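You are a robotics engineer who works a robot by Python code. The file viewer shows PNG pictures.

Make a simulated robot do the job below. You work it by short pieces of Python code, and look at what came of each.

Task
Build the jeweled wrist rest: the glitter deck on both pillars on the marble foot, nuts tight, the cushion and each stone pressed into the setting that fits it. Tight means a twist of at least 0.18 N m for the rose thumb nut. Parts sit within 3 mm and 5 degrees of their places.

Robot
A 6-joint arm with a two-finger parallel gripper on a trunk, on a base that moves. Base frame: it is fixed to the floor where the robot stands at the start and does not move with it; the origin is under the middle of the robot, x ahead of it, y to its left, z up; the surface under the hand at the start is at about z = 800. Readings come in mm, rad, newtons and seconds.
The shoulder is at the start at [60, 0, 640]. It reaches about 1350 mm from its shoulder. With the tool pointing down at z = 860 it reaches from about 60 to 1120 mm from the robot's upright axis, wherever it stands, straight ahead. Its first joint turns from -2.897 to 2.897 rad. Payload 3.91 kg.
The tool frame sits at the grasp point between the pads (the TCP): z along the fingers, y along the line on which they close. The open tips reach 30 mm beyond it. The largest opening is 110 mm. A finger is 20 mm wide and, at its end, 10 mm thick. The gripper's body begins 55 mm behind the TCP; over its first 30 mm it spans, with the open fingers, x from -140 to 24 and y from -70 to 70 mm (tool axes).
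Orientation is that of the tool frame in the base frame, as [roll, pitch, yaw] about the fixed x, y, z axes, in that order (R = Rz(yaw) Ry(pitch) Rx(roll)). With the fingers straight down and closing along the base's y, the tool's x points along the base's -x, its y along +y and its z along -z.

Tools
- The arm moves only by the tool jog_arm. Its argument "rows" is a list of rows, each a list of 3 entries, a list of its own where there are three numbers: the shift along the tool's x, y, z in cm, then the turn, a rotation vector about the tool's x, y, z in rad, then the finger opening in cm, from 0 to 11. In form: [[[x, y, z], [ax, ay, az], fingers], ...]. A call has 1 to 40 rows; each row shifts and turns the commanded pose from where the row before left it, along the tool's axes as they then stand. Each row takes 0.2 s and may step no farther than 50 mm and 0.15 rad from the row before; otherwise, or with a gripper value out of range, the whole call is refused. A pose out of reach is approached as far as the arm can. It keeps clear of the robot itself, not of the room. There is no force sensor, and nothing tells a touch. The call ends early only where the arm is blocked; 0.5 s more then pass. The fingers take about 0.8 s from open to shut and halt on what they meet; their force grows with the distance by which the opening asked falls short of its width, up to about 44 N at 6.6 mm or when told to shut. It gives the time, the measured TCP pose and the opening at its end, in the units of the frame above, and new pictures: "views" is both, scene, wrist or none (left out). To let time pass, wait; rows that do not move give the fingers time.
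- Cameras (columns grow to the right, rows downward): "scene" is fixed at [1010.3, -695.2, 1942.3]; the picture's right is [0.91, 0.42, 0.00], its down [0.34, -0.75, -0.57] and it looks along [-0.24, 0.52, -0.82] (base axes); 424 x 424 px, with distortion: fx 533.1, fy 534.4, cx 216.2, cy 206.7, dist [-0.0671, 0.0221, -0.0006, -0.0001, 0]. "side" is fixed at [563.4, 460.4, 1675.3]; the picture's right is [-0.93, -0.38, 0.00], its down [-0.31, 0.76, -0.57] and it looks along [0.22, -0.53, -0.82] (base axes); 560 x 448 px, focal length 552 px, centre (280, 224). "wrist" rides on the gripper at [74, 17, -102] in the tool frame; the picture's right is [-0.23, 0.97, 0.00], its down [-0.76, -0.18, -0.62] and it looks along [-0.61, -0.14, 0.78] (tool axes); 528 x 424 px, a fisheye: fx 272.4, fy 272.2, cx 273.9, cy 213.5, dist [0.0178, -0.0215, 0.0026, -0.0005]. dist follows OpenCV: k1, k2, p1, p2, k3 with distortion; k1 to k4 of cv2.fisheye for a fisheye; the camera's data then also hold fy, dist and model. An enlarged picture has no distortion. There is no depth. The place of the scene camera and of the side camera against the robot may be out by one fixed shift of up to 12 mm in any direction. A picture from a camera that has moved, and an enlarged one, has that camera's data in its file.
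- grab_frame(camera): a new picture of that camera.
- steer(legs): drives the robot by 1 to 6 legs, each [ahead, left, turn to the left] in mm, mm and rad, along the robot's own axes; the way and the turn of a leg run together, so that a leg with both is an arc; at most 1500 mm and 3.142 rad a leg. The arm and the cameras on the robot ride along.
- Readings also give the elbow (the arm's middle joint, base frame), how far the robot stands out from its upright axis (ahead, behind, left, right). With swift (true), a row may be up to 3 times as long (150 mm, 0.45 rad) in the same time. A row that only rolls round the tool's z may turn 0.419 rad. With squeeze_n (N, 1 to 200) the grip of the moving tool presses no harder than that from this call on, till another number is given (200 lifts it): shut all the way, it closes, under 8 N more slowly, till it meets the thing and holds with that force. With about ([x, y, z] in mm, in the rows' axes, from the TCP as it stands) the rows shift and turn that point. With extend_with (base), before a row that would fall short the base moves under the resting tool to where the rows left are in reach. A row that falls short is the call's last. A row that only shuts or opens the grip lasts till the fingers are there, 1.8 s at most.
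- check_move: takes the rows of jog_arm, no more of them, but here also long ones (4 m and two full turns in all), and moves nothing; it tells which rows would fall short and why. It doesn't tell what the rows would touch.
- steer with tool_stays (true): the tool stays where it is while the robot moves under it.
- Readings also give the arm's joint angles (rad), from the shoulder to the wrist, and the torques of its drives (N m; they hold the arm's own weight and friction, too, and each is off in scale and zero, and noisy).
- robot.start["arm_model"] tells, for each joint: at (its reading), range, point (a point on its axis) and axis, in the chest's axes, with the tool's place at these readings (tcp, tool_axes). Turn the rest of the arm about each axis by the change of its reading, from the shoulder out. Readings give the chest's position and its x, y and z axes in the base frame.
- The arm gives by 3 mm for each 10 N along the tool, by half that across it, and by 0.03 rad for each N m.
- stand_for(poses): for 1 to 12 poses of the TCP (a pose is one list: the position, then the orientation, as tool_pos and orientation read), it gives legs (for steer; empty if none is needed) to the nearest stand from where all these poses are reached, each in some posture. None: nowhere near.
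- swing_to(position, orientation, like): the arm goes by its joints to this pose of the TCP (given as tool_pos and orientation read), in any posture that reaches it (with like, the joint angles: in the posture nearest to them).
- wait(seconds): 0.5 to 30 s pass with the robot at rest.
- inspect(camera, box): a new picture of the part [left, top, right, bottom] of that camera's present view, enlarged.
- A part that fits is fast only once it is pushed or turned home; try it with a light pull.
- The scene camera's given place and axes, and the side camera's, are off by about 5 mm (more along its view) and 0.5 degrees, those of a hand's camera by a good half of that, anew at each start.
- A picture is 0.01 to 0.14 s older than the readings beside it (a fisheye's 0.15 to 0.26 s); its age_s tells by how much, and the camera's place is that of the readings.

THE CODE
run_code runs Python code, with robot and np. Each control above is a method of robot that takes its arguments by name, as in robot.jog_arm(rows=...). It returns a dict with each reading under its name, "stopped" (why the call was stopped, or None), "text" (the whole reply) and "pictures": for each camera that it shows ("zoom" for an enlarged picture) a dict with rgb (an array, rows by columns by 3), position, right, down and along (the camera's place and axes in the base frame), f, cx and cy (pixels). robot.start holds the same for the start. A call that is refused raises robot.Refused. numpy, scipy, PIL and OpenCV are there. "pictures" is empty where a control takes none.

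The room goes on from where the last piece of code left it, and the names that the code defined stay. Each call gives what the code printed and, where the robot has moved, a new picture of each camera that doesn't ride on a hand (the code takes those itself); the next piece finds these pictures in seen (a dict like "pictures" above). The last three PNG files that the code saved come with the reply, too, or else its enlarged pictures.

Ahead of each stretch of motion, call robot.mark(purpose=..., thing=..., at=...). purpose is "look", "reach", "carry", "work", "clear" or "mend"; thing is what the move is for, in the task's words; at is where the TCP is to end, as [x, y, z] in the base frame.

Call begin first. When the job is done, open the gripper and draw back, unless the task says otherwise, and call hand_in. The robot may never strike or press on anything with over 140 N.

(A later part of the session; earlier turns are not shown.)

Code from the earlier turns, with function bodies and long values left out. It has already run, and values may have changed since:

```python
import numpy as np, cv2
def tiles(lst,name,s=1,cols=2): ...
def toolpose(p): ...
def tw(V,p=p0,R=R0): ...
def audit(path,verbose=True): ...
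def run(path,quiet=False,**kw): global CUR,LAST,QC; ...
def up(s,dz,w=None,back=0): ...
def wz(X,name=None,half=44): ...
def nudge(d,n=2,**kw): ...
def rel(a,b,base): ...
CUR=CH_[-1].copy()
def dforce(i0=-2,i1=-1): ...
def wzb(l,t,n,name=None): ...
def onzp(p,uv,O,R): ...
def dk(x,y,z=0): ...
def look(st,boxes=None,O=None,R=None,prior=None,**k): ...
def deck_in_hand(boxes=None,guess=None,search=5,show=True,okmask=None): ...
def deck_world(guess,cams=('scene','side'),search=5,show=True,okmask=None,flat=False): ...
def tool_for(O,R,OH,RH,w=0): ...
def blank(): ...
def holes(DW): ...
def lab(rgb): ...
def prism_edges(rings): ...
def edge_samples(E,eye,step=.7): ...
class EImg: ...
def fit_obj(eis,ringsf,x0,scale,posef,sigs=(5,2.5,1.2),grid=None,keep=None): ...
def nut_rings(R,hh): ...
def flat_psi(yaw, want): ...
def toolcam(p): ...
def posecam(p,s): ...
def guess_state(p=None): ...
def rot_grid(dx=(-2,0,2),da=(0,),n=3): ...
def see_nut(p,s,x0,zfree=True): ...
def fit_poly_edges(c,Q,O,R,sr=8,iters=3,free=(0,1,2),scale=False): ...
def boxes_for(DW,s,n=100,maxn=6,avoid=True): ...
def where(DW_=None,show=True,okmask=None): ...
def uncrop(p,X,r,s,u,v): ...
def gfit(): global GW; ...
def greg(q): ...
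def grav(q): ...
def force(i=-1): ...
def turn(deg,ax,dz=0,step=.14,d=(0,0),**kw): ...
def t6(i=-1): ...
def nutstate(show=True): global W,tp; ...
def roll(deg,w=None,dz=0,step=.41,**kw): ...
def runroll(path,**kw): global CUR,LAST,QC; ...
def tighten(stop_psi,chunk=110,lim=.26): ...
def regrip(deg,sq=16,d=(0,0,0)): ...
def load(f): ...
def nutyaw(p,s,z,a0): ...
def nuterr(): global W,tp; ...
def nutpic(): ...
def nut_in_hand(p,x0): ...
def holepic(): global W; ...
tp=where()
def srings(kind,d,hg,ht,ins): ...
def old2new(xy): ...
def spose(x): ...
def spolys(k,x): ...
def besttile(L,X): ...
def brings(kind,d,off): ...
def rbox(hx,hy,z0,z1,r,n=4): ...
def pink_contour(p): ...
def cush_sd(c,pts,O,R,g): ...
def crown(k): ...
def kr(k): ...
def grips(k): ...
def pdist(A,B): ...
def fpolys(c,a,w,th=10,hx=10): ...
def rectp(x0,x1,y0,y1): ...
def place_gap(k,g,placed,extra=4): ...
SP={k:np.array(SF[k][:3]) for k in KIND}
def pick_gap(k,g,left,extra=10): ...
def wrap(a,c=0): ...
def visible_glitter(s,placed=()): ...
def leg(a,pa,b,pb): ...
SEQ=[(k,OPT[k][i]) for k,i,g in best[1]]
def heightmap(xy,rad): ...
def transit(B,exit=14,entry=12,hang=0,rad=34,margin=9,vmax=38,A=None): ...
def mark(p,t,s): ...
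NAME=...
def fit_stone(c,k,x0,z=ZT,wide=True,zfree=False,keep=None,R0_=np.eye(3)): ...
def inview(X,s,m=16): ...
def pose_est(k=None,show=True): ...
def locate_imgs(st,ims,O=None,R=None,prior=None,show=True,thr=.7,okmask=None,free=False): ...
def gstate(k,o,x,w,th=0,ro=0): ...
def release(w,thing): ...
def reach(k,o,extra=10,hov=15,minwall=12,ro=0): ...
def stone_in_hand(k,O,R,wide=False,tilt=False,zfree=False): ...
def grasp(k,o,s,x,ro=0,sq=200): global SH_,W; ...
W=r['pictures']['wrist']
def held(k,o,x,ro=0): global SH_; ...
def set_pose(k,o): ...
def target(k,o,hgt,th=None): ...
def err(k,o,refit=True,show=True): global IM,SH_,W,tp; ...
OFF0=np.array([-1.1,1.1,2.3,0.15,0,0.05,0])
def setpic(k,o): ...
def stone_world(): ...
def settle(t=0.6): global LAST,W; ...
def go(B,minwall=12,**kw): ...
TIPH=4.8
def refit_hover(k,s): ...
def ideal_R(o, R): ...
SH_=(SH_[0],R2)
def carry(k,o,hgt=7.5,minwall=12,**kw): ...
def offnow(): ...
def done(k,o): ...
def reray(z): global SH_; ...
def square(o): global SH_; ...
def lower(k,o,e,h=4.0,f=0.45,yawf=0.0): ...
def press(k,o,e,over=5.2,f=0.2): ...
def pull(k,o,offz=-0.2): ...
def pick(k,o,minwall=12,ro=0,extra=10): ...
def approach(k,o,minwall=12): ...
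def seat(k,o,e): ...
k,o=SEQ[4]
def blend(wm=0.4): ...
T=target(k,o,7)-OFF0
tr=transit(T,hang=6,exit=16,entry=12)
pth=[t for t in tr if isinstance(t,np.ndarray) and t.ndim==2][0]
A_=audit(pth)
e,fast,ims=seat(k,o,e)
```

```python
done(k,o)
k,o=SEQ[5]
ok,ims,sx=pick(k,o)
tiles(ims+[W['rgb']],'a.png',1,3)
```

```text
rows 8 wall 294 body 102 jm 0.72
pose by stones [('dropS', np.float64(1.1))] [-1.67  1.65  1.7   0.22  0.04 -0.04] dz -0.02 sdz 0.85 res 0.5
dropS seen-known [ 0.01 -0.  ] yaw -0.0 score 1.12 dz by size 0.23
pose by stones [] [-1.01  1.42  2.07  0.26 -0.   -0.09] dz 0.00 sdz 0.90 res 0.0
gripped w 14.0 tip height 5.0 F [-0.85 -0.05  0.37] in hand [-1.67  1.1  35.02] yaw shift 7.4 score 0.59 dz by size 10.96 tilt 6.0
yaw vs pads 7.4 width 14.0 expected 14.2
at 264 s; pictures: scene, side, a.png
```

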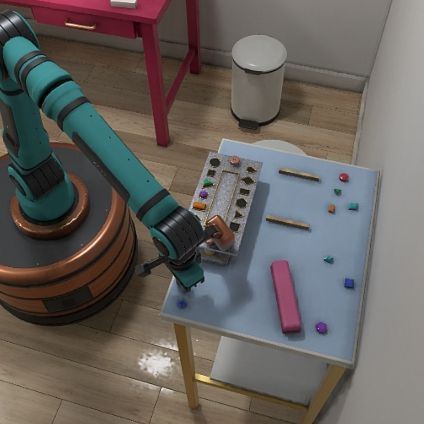

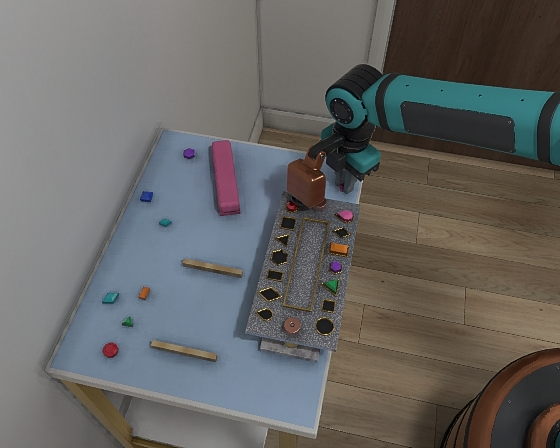

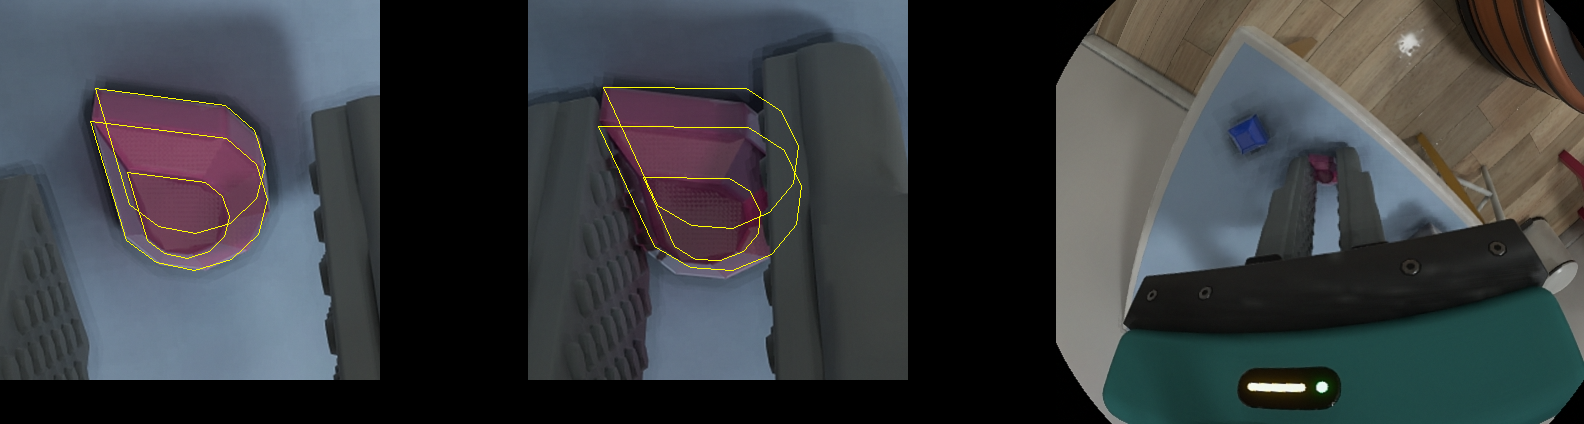

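```python
R2=ideal_R(o,SH_[1])[0]
gc=R2@np.r_[o['g'][2],0]; 
res=[]
for x0 in (-3.5,-2.5,-1.5):
    O0=np.array([x0,-gc[1]-0.1,35.0])
    r=stone_in_hand(k,O0,R2); print(x0,O0,r[0],'yaw %.1f sc %.2f'%(ideal_R(o,r[1])[1],r[3])); res.append(r)
p=wz(tw(np.array([0,0,30.]),*toolpose(W))) if False else None
tiles([r[4] for r in res],'a.png',1.4,3)
```

```text
-3.5 [-3.5  -0.27 35.  ] [-2.43  0.09 35.  ] yaw 1.2 sc 0.75
-2.5 [-2.5  -0.27 35.  ] [-2.39  0.03 35.  ] yaw 1.0 sc 0.74
-1.5 [-1.5  -0.27 35.  ] [-1.12 -0.74 35.  ] yaw -0.9 sc 0.44
at 264 s; pictures: a.png
```

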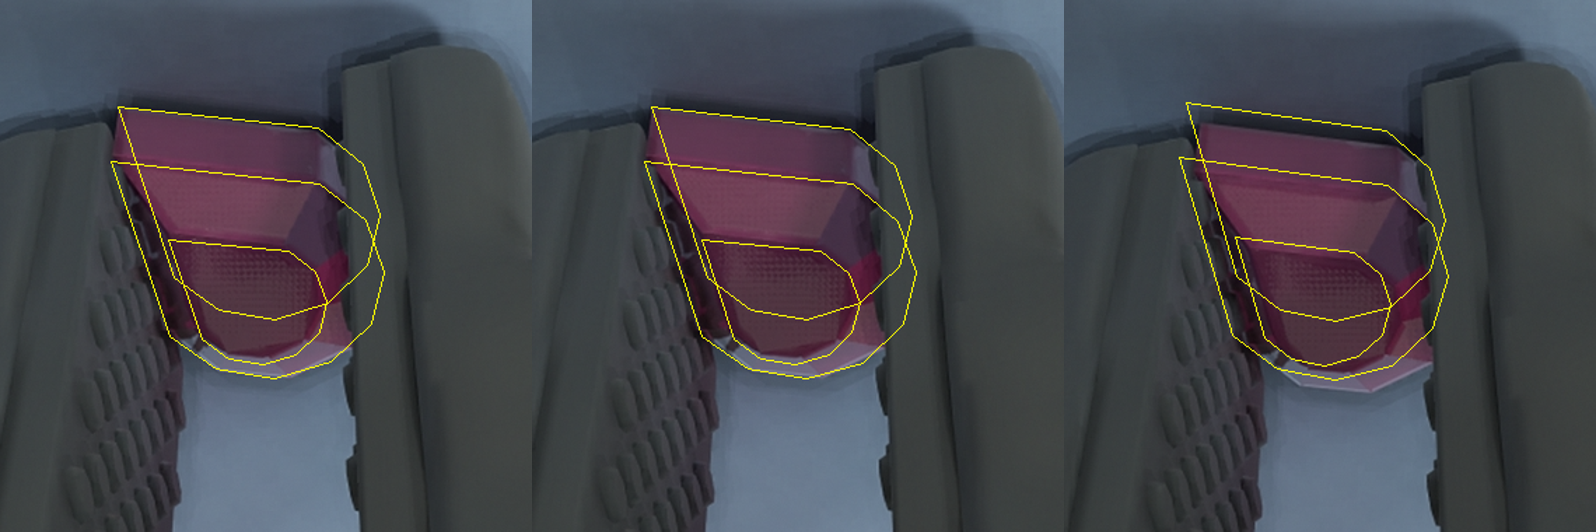

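```python
SH_=(res[0][0],res[0][1]); reray(34.9)
T=target(k,o,7)-OFF0; T[6]=0; print(T)
A_=audit(transit(T,hang=6,exit=16,entry=12)[0])
if A_[:,0].min()>12 and A_[:,3].min()>0.1:
    e,ims=approach(k,o)
    print('yaw vs pads %.1f'%ideal_R(o,SH_[1])[1],SH_[0])
    tiles(ims,'a.png',1,2)
```

```text
in hand -> [-2.37  0.1  34.9 ]
[730.08 113.38 902.32 153.75   0.    -0.05   0.  ]
rows 14 min wall 261 body-z 95 tip-z 10.4 joint margin 0.49 q end [-0.17  0.16  1.69 -0.    1.29 -2.52]
rows 14 wall 261 body 95 jm 0.49
err [-3.01 -0.97  5.85] yaw -0.5 off [-4.22  0.19  1.16 -0.12] F [ 0.83 -0.27  0.16] inhand d [0.05 0.02] -0.2 sc 0.8 [740, 0.01]
err [ 1.07 -0.3   4.03] yaw -1.1 off [-2.19  0.14  2.04  0.14] F [1.01 0.22 0.46] inhand d [0.07 0.17] -1.1 sc 0.9 [765, 0.01]
yaw vs pads -0.2 [-2.38 -0.13 34.9 ]
at 270 s; pictures: scene, side, a.png
```

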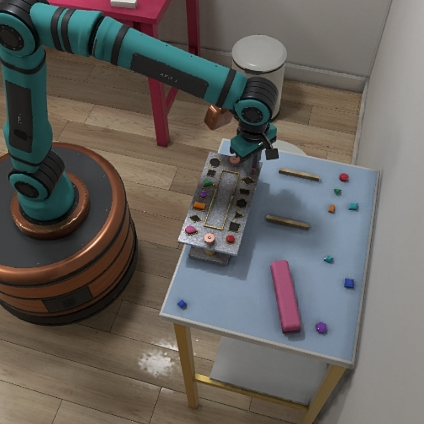

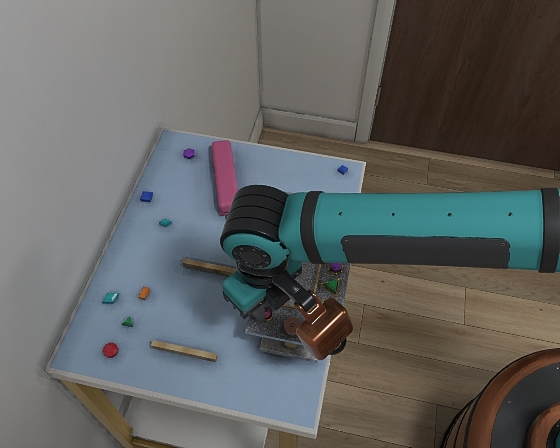

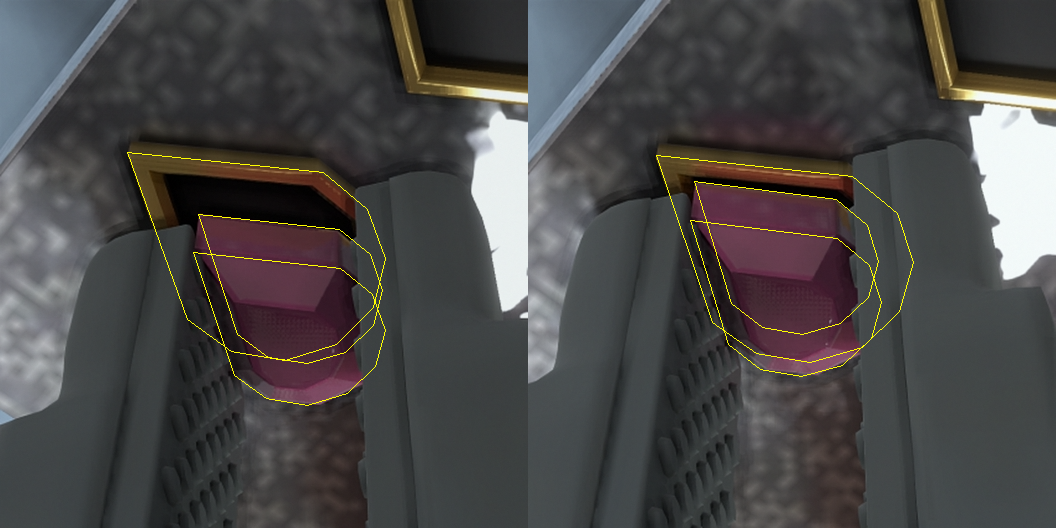

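```python
def finish(k,o,e):
    ims=[]
    if np.hypot(*e[:2])>0.75:
        e=lower(k,o,e,h=2.0,f=0.25,yawf=0.4); ims.append(setpic(k,o))
        if np.hypot(*e[:2])>1.0: return e,False,ims
    e,fast,i2=seat(k,o,e)
    return e,fast,ims+i2
e,fast,ims=finish(k,o,e)
tiles(ims,'a.png',1,3)
```

```text
err [ 0.87 -0.09  2.5 ] yaw -1.0 off [-1.04  0.38  2.53 -0.17] F [0.61 0.25 1.03] inhand d [0. 0.] 0.0 sc 0.0 [729, 0.01]
err [0.12 0.2  0.74] yaw -0.6 off [-1.39  0.7   7.91  0.19] F [11.4   2.89 15.18] inhand d [0. 0.] 0.0 sc 0.0 [731, 0.01]
err [-0.49  0.02  0.93] yaw -0.7 off [-1.78  0.93 -0.01  0.11] F [3.99 1.05 1.  ] inhand d [0. 0.] 0.0 sc 0.0 [770, 0.01]
PULL moved [-0.53 -0.17  0.19] off [-1.78  0.93 -0.01] -> FAST
at 272 s; pictures: scene, side, a.png
```

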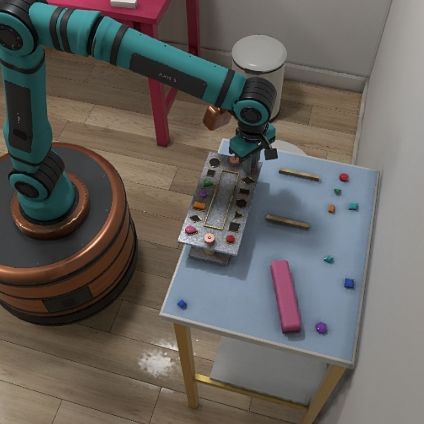

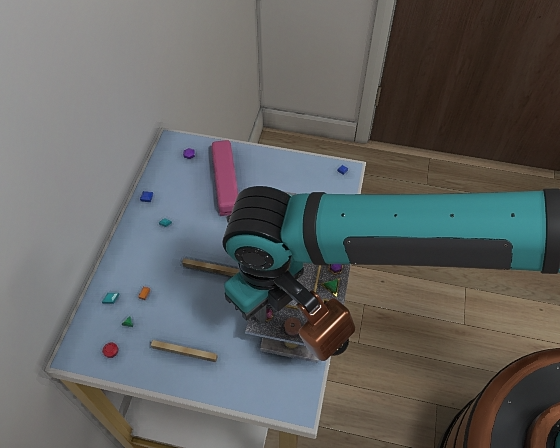

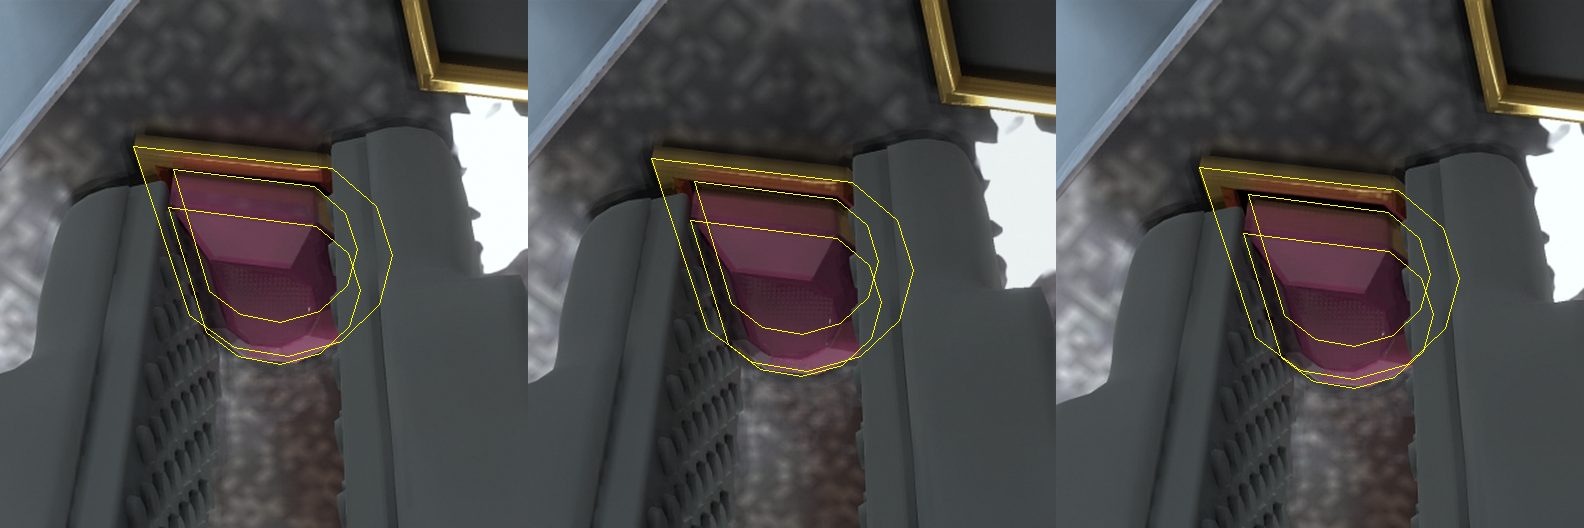

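```python
mark('work',NAME[k],target(k,o,4))
nudge([0.2,0,3.2],2,quiet=True)
e=err(k,o); tiles([setpic(k,o)],'a.png',1,1)
```

```text
err [-0.94 -0.23  4.06] yaw -0.7 off [-2.42  0.69 -0.08  0.1 ] F [ 0.29 -0.3  -0.03] inhand d [-0.01 -0.  ] 0.0 sc 0.9 [768, 0.01]
at 273 s; pictures: scene, side, a.png
```

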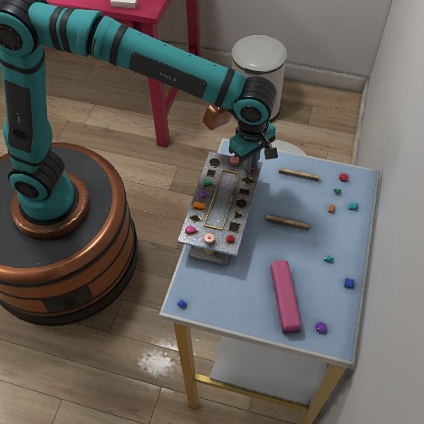

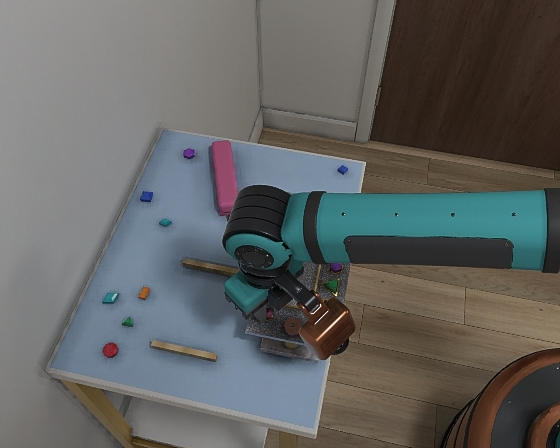

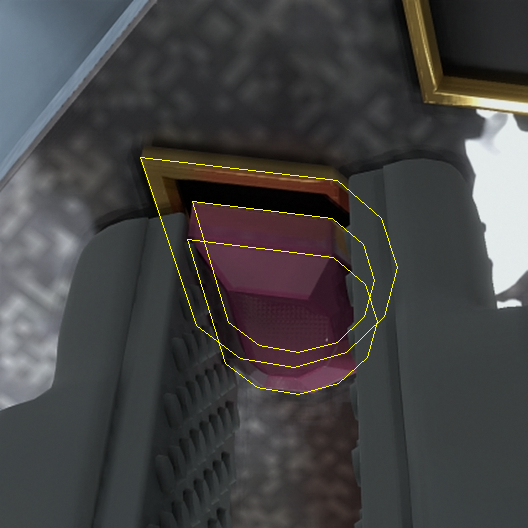

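```python
A=CUR.copy()
# going down, the arm's offset tends to about (-1.4,0.7,2.2)
d=-(e[:2]-(offnow()[:2]-np.array([-1.5,0.65])))
p1=A.copy(); p1[:2]+=d; p1[2]-=2.5
p2=p1.copy(); p2[2]=A[2]-7
p3=p1.copy(); p3[2]=A[2]-(e[2]-0.3)+offnow()[2]-10.3; p3[0]+=0.6
print(d,p3-A)
run(np.array([p1,p2,0.5*(p2+p3),p3]),quiet=True)
e=err(k,o,refit=False); tiles([setpic(k,o)],'a.png',1.3,1)
```

```text
[0.02 0.26] [  0.62   0.26 -14.14   0.     0.     0.     0.  ]
err [0.13 0.21 0.75] yaw -0.7 off [-2.06  0.85 10.75  0.1 ] F [ 8.56  2.09 21.51] inhand d [0. 0.] 0.0 sc 0.0 [757, 0.01]
at 274 s; pictures: scene, side, a.png
```

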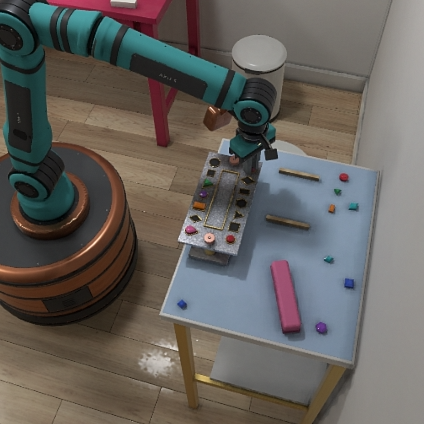

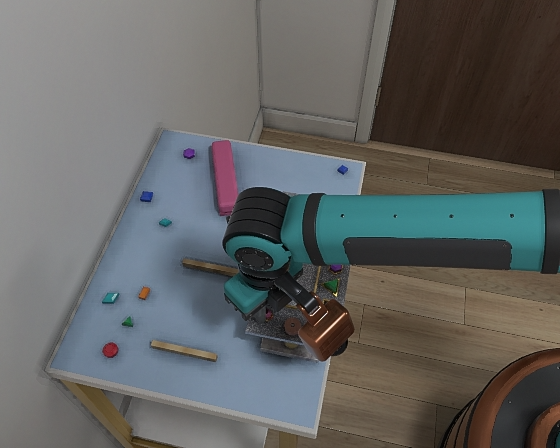

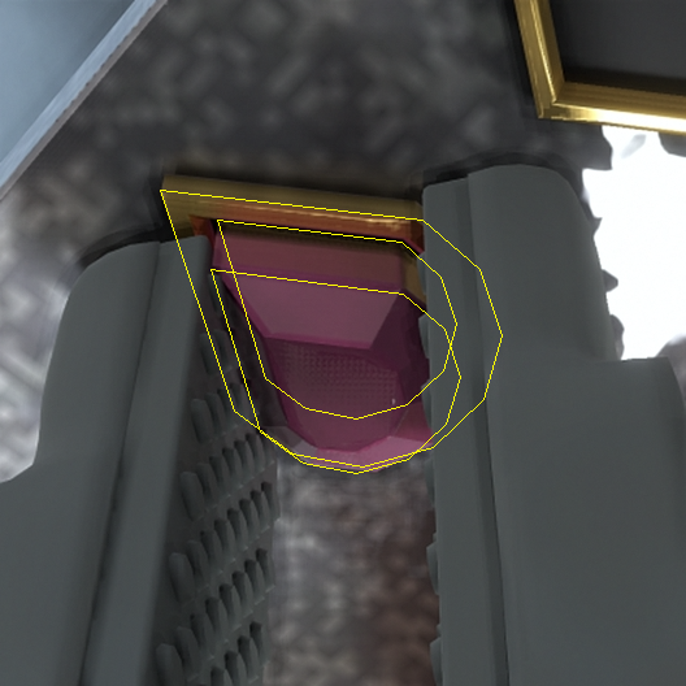

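```python
def pull(k,o,offz=-0.5,oxy=None):
    t0=tp.copy(); of=offnow(); e0=err(k,o,refit=False,show=False)
    dxy=np.zeros(2) if oxy is None else (of[:2]-np.array(oxy)).clip(-0.8,0.8)
    dz=of[2]-offz
    A=CUR.copy(); P=[]
    for f in (0.55,0.85,1.0):
        p=A.copy(); p[:2]+=dxy*f; p[2]+=dz*f; P.append(p)
    run(np.array(P),quiet=True)
    e=err(k,o,refit=False); mv=e[:3]-e0[:3]
    fast=np.abs(mv).max()<0.12
    print('PULL moved',mv,'off',offnow(),'t6 %.2f'%t6(),'->','FAST' if fast else 'CHECK')
    return e,fast
print(t6())
e2,fast=pull(k,o)
tiles([setpic(k,o)],'a.png',1,1)
```

```text
-0.0686974044032379
err [0.14 0.22 0.78] yaw -0.7 off [-1.89  0.88 -0.47  0.1 ] F [-1.3   0.05 -4.64] inhand d [0. 0.] 0.0 sc 0.0 [734, 0.01]
PULL moved [0.01 0.   0.04] off [-1.89  0.88 -0.47] t6 0.04 -> FAST
at 275 s; pictures: scene, side, a.png
```

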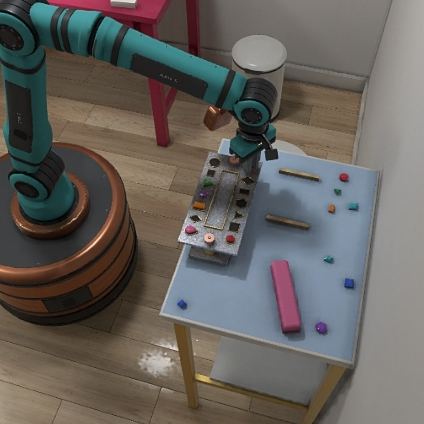

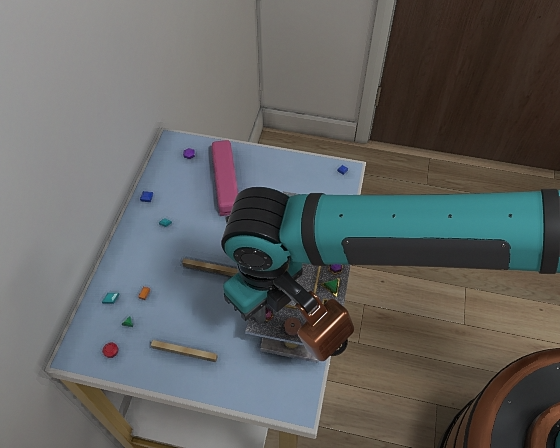

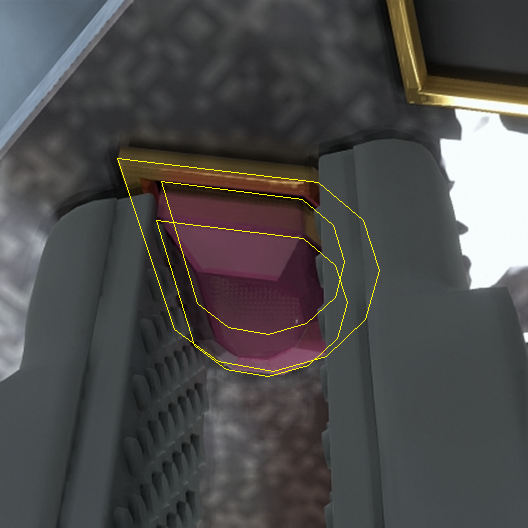

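```python
FB=np.zeros(3)
def pull(k,o,offz=-0.3):
    of=offnow(); e0=err(k,o,refit=False,show=False); F=force()-FB
    rad=CUR[:2]/np.linalg.norm(CUR[:2])
    Fl=F[:2]-0.45*F[2]*rad
    dxy=(0.1*Fl).clip(-0.7,0.7)
    dz=of[2]-offz
    A=CUR.copy(); P=[]
    for f,g in ((0.55,0.8),(0.85,1),(1.0,1)):
        p=A.copy(); p[:2]+=dxy*g; p[2]+=dz*f; P.append(p)
    run(np.array(P),quiet=True)
    e=err(k,o,refit=False); mv=e[:3]-e0[:3]
    fast=np.abs(mv).max()<0.12
    print('PULL dxy',dxy,'moved',mv,'dF',force()-FB,'t6 %.2f'%t6(),'->','FAST' if fast else 'CHECK')
    return e,fast
def seat(k,o,e):
    global FB
    FB=force().clip(-2.5,2.5); FB[2]=min(FB[2],0.5)
    e=press(k,o,e,over=6.0); ims=[setpic(k,o)]; fast=False
    if e[2]<1.4:
        e2,fast=pull(k,o); ims.append(setpic(k,o))
    return e,fast,ims
done(k,o)
k,o=SEQ[6]
ok,ims,sx=pick(k,o)
tiles(ims+[W['rgb']],'a.png',1,3)
```

```text
rows 10 wall 44 body 102 jm 0.47
pose by stones [('triS', np.float64(1.5)), ('rhoL', np.float64(1.3)), ('recS', np.float64(1.6))] [-2.2   0.7   3.65  0.33  0.07  0.  ] dz 0.52 sdz 0.46 res 1.0
triS seen-known [-0.02 -0.05] yaw -0.8 score 1.54 dz by size -2.09
pose by stones [('rhoL', np.float64(1.1)), ('recS', np.float64(1.5))] [-2.67  1.4   2.96  0.37  0.05 -0.09] dz 0.11 sdz 0.53 res 0.6
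gripped w 15.0 tip height 4.9 F [0.09 0.55 0.56] in hand [ 1.23  2.93 34.94] yaw shift 0.6 score 1.08 dz by size -0.05 tilt -2.7
yaw vs pads 0.5 width 15.0 expected 15.3
at 280 s; pictures: scene, side, a.png
```

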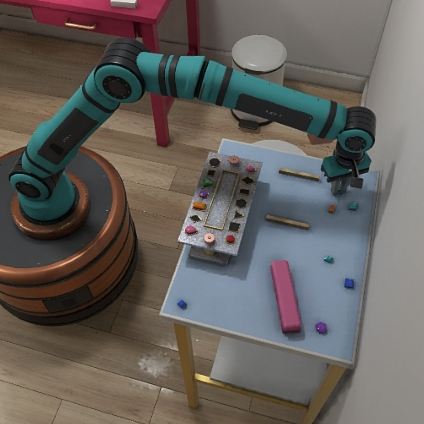

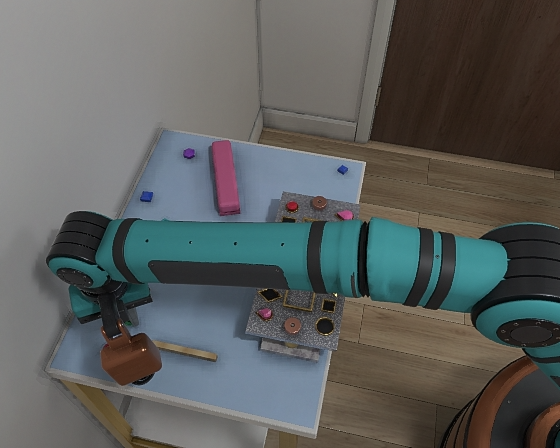

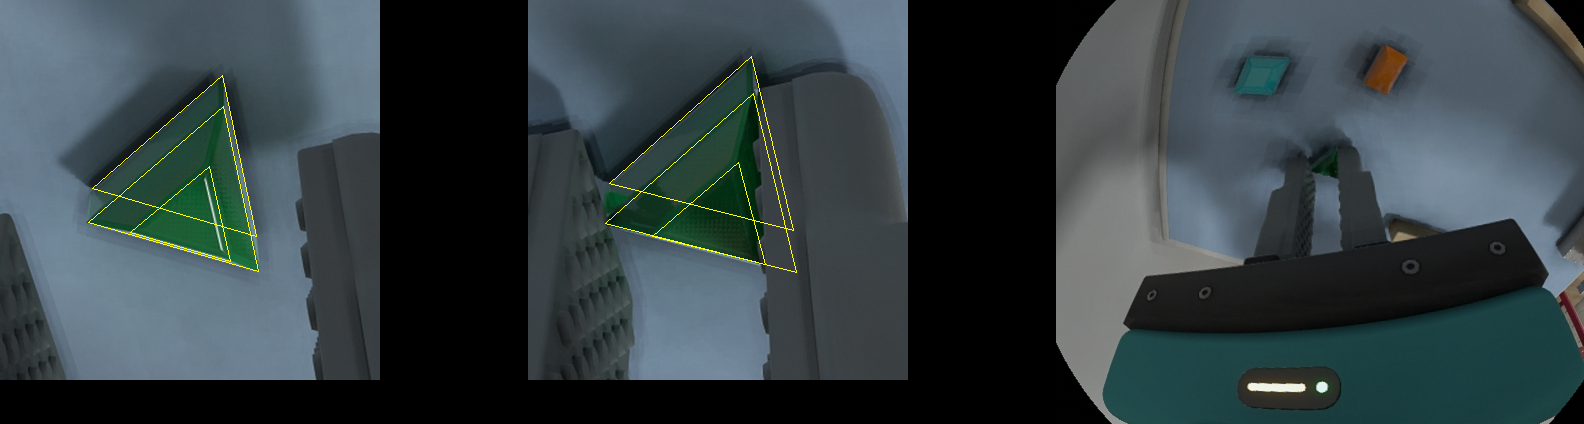

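```python
square(o)
def checked_approach(k,o,minwall=12):
    T=target(k,o,7)-OFF0; T[6]=0
    A_=audit(transit(T,hang=6,exit=16,entry=12)[0])
    assert A_[:,0].min()>minwall and A_[:,3].min()>0.1
    e,ims=approach(k,o,minwall=minwall)
    print('yaw vs pads %.1f'%ideal_R(o,SH_[1])[1],SH_[0])
    return e,ims
e,ims=checked_approach(k,o)
tiles(ims,'a.png',1,2)
```

```text
rows 12 min wall 44 body-z 94 tip-z 9.4 joint margin 0.61 q end [ 0.04  0.19  1.65 -0.    1.29 -1.77]
rows 12 wall 44 body 94 jm 0.61
err [-0.38  0.05  7.31] yaw 0.3 off [-1.49  1.1   2.62  0.05] F [-0.1  -0.17  0.12] inhand d [0.02 0.  ] 0.4 sc 1.3 [520, 0.01]
err [-0.33 -0.3   2.96] yaw 0.4 off [-1.68  0.92  1.99  0.2 ] F [ 0.32 -0.45 -0.09] inhand d [-0.03  0.  ] 0.1 sc 1.2 [516, 0.01]
yaw vs pads 0.5 [ 1.23  2.94 34.94]
at 285 s; pictures: scene, side, a.png
```

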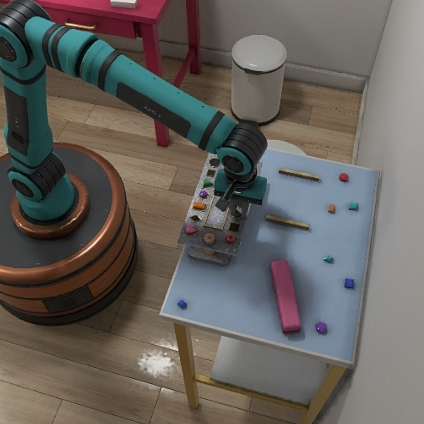

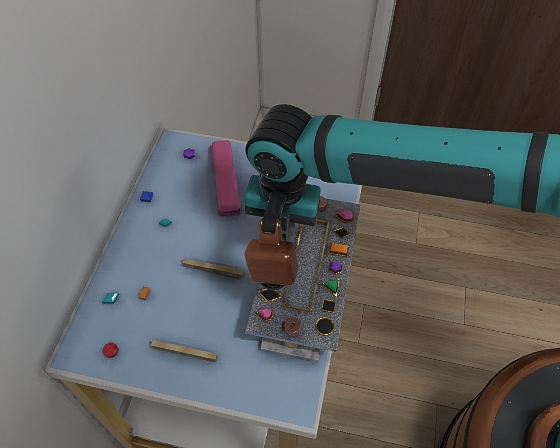

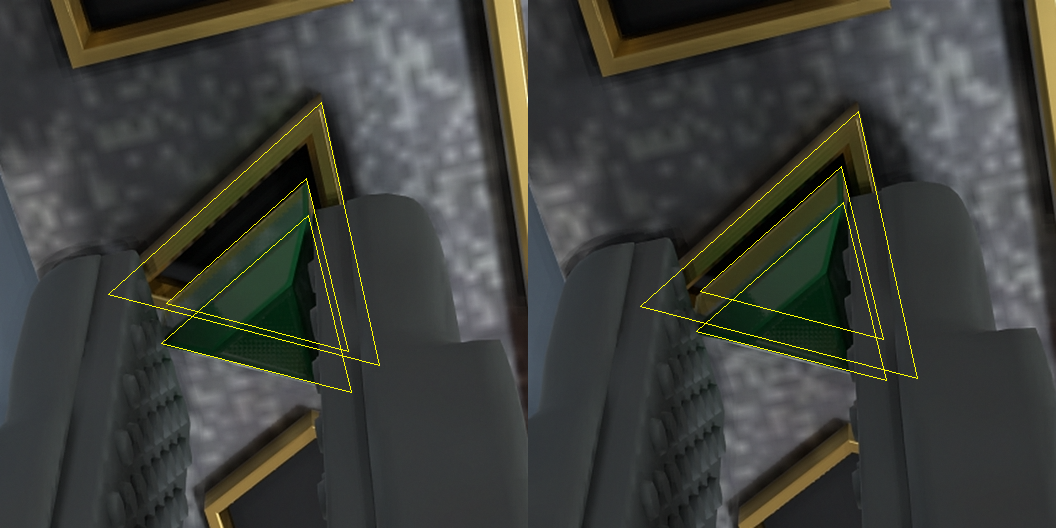

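```python
e,fast,ims=finish(k,o,e)
tiles(ims,'a.png',1,3)
```

```text
err [-0.13  0.17  0.11] yaw 0.4 off [-1.99  1.22  7.81  0.21] F [-0.9   0.03 10.8 ] inhand d [0. 0.] 0.0 sc 0.0 [479, 0.01]
err [-0.13  0.17  0.11] yaw 0.4 off [-1.3   1.2  -0.31  0.19] F [-1.79 -1.19 -2.02] inhand d [0. 0.] 0.0 sc 0.0 [480, 0.01]
PULL dxy [-0.61  0.06] moved [0.01 0.   0.  ] dF [-2.11 -0.74 -1.93] t6 0.01 -> FAST
at 287 s; pictures: scene, side, a.png
```

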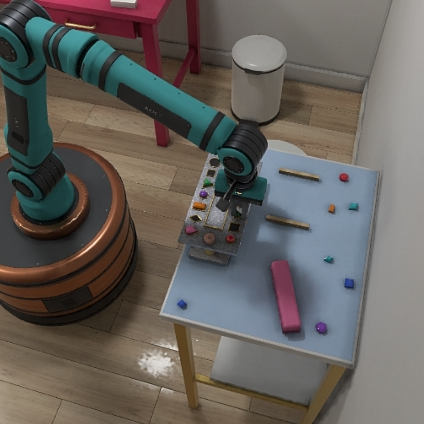

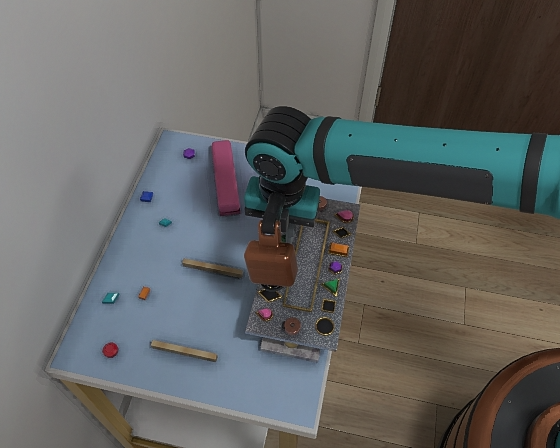

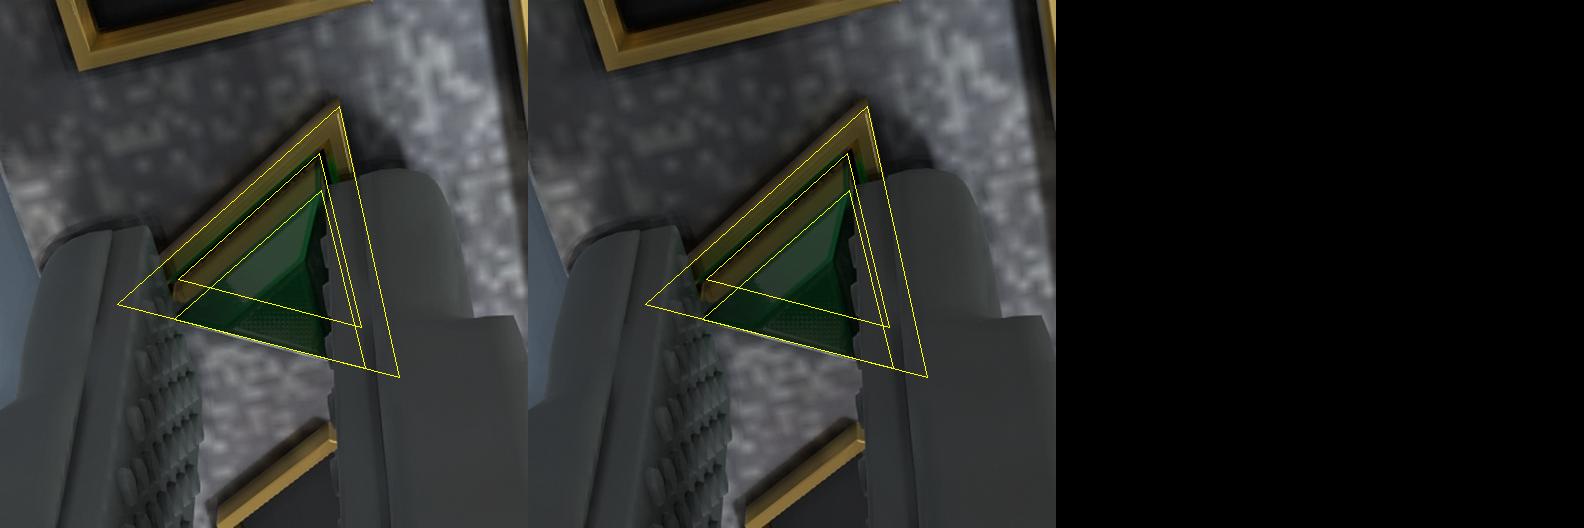

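```python
def precheck(k,o,ro=0,minwall=12):
    G=gstate(k,o,SP[k],o['g'][1]+10,ro=ro)
    A0=CUR.copy(); A0[6]=20
    A_=audit(transit(up(G,15)-OFF0,exit=16,entry=12,A=A0)[0])
    assert A_[:,0].min()>minwall and A_[:,3].min()>0.1
precheck(*SEQ[7])
done(k,o)
k,o=SEQ[7]
ok,ims,sx=pick(k,o)
tiles(ims+[W['rgb']],'a.png',1,3)
```

```text
rows 12 min wall 26 body-z 102 tip-z 17.5 joint margin 0.48 q end [ 0.19  0.76  0.87 -0.    1.51 -2.23]
rows 12 wall 26 body 102 jm 0.48
pose by stones [('hexL', np.float64(1.4))] [ 0.15  0.35  2.4   0.07 -0.    0.1 ] dz -0.06 sdz 0.85 res 0.2
hexL seen-known [-0.02  0.  ] yaw -0.5 score 1.43 dz by size -0.27
pose by stones [] [-0.33  0.86  2.85  0.03 -0.03  0.1 ] dz 0.00 sdz 0.90 res 0.0
gripped w 21.0 tip height 5.5 F [ 1.65 -0.52  0.6 ] in hand [-0.56 -0.22 35.45] yaw shift 0.3 score 1.09 dz by size 0.49 tilt -3.2
yaw vs pads 0.4 width 21.0 expected 21.4
at 293 s; pictures: scene, side, a.png
```

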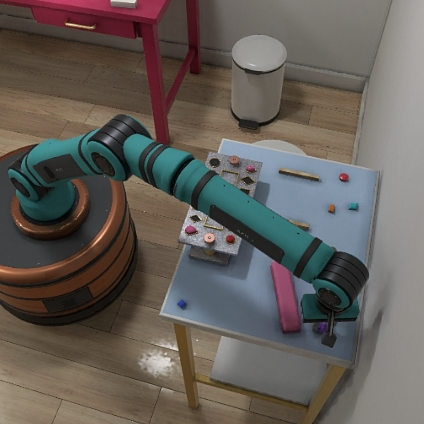

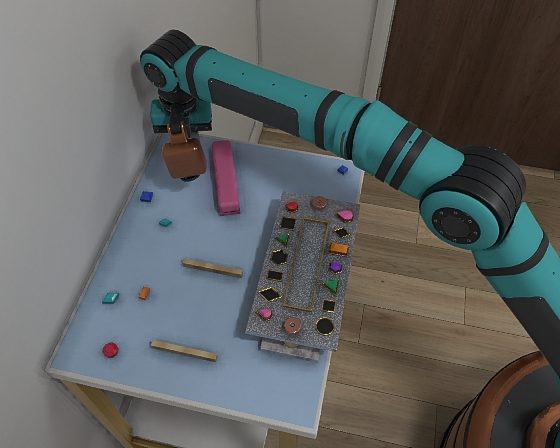

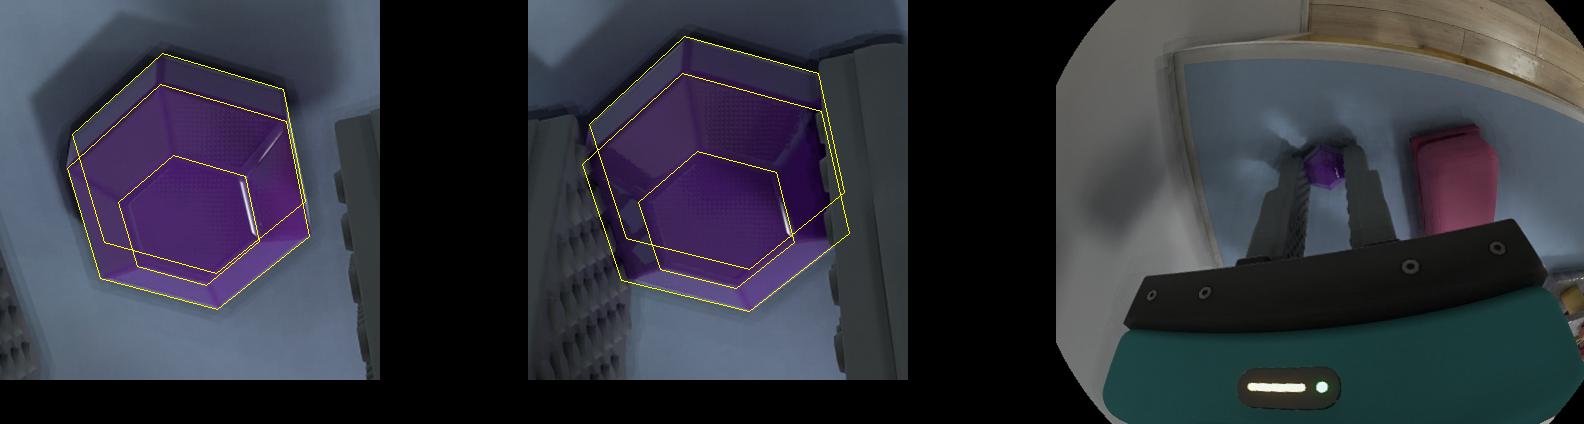

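```python
blend(); square(o)
e,ims=checked_approach(k,o)
tiles(ims,'a.png',1,2)
```

```text
in hand -> [-0.34 -0.17 35.06]
rows 13 min wall 27 body-z 96 tip-z 10.6 joint margin 0.49 q end [-0.01  0.18  1.67  0.    1.29 -0.68]
rows 13 wall 27 body 96 jm 0.49
err [ 0.12 -1.19  6.85] yaw 0.1 off [-1.03 -0.21  2.15  0.15] F [-1.89 -0.1  -1.33] inhand d [0.1  0.05] 0.1 sc 1.2 [860, 0.0]
err [ 0.03 -0.53  4.63] yaw 0.1 off [-1.01 -0.21  3.34  0.2 ] F [-1.16 -0.62 -0.43] inhand d [-0.01 -0.01] 0.1 sc 1.3 [807, 0.0]
yaw vs pads 0.1 [-0.39 -0.09 35.06]
at 297 s; pictures: scene, side, a.png
```

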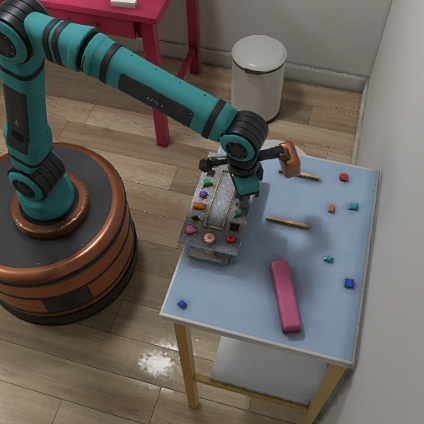

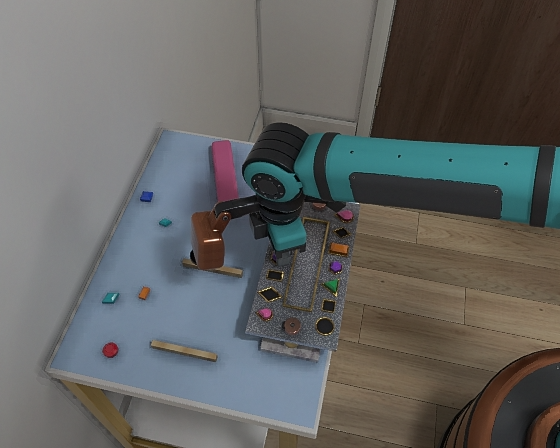

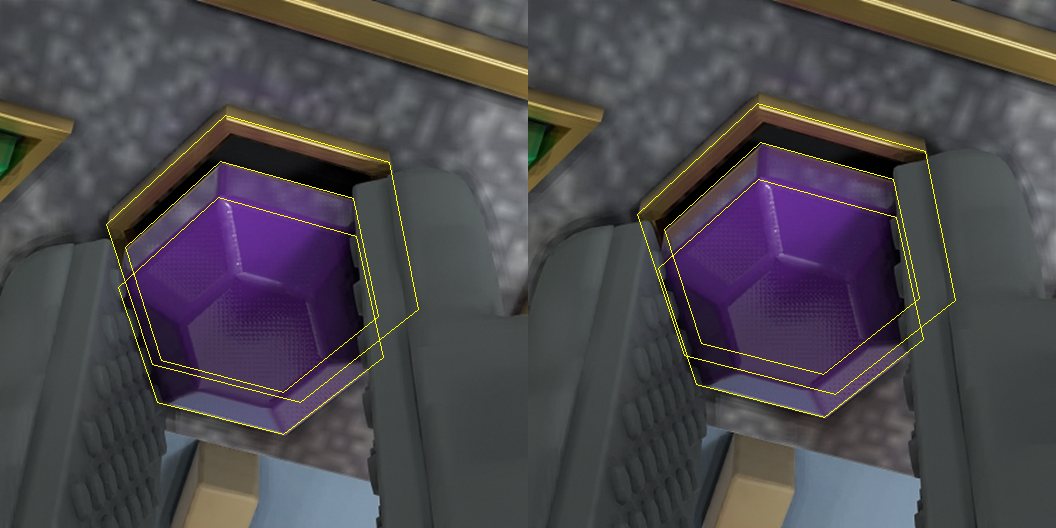

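```python
e,fast,ims=finish(k,o,e)
tiles(ims,'a.png',1,3)
```

```text
err [0.33 0.07 0.05] yaw 0.1 off [-1.08  0.26  8.42  0.19] F [ 7.43 -2.54 15.37] inhand d [0. 0.] 0.0 sc 0.0 [806, 0.0]
err [0.33 0.08 0.05] yaw 0.1 off [-1.14  0.5  -0.3   0.19] F [-0.25 -1.7  -5.09] inhand d [0. 0.] 0.0 sc 0.0 [797, 0.0]
PULL dxy [ 0.15 -0.2 ] moved [0. 0. 0.] dF [ 0.91 -1.09 -4.66] t6 0.01 -> FAST
at 299 s; pictures: scene, side, a.png
```

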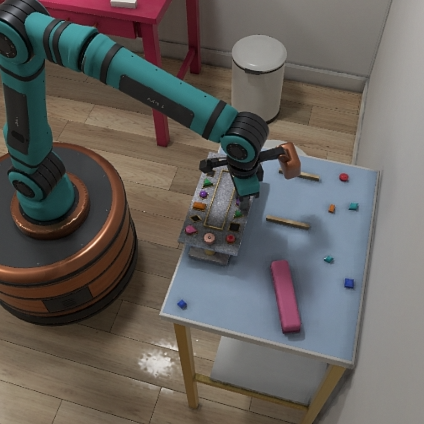

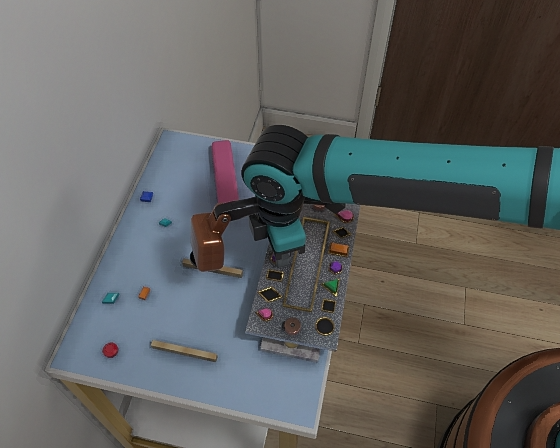

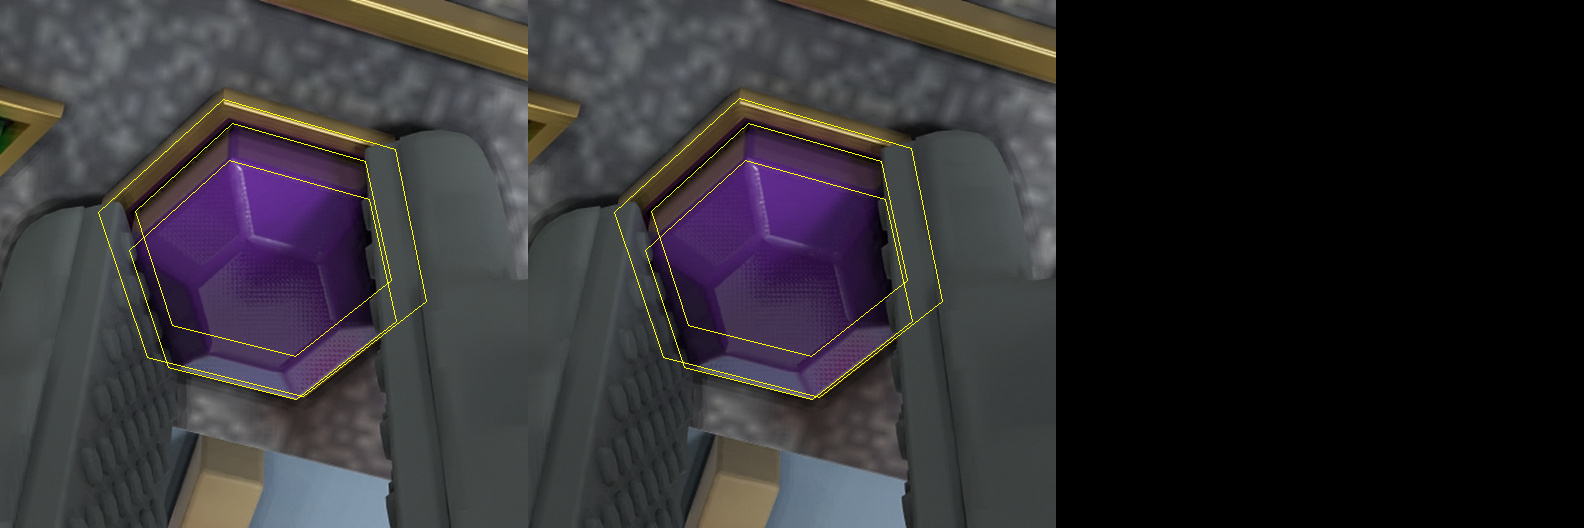

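```python
precheck(*SEQ[8])
done(k,o)
k,o=SEQ[8]
ok,ims,sx=pick(k,o)
tiles(ims+[W['rgb']],'a.png',1,3)
```

```text
rows 11 min wall 55 body-z 102 tip-z 17.5 joint margin 0.62 q end [-0.14  0.57  1.2   0.    1.37 -1.5 ]
rows 11 wall 55 body 102 jm 0.62
pose by stones [('recS', np.float64(1.6))] [-1.09  1.    1.73  0.27  0.05  0.11] dz -0.09 sdz 0.86 res 0.4
recS seen-known [-0.01  0.01] yaw -0.4 score 1.77 dz by size 0.33
pose by stones [] [-1.73  1.83  2.36  0.24  0.08  0.03] dz 0.00 sdz 0.90 res 0.0
gripped w 11.2 tip height 5.3 F [-0.25 -0.02 -0.11] in hand [-0.77 -0.06 35.29] yaw shift -0.2 score 0.97 dz by size 0.79 tilt -3.6
yaw vs pads -0.2 width 11.2 expected 11.1
at 305 s; pictures: scene, side, a.png
```

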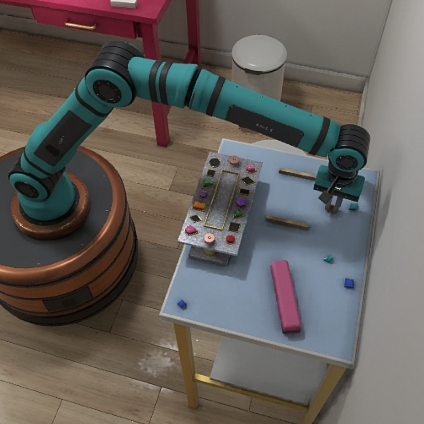

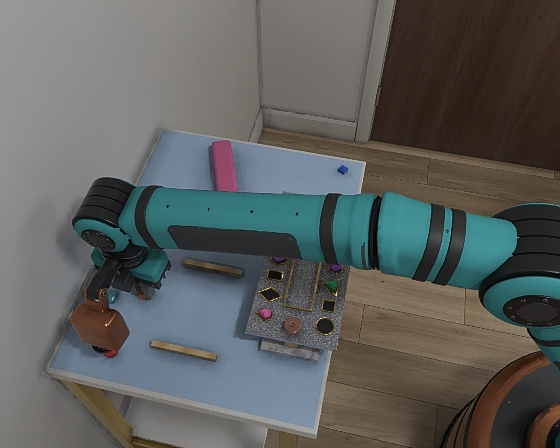

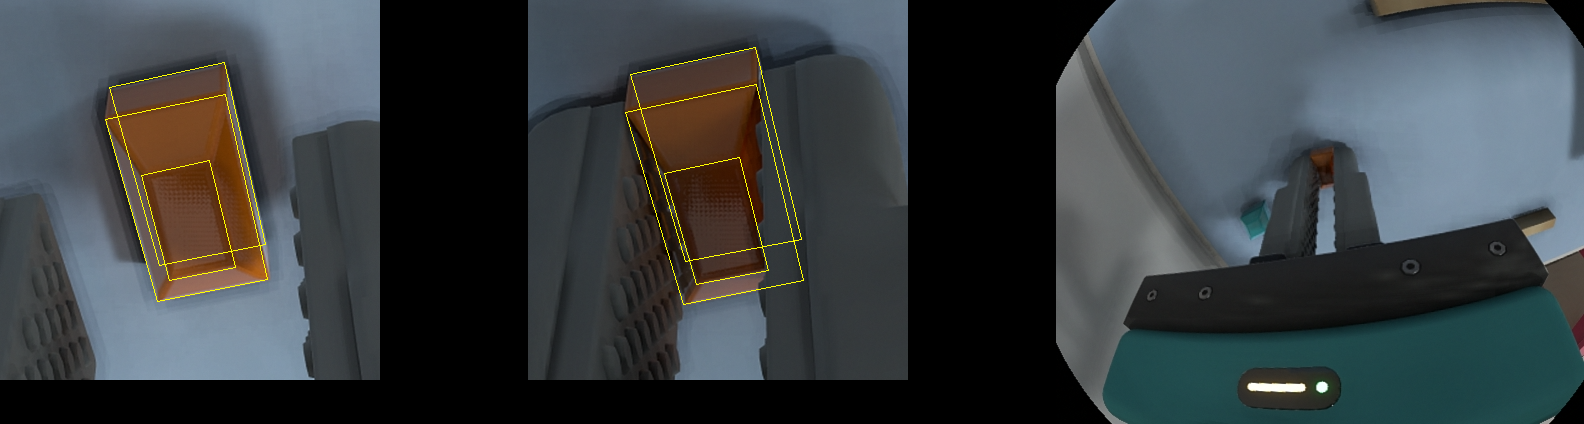

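```python
blend(); square(o)
e,ims=checked_approach(k,o)
tiles(ims,'a.png',1,2)
```

```text
in hand -> [-0.61 -0.02 35.  ]
rows 10 min wall 55 body-z 96 tip-z 10.7 joint margin 0.63 q end [-0.06  0.17  1.68  0.    1.29 -0.1 ]
rows 10 wall 55 body 96 jm 0.63
err [-2.16 -1.31  6.09] yaw -0.1 off [-3.18 -0.22  1.39  0.25] F [-2.35  0.15 -0.32] inhand d [ 0.05 -0.05] -0.2 sc 1.3 [979, 0.01]
err [-0.11 -0.81  4.36] yaw -0.1 off [-2.66 -0.52  2.53  0.22] F [-1.57 -0.61 -0.12] inhand d [-0.  0.] -0.0 sc 1.3 [1003, 0.0]
yaw vs pads -0.2 [-0.65 -0.06 35.  ]
at 309 s; pictures: scene, side, a.png
```

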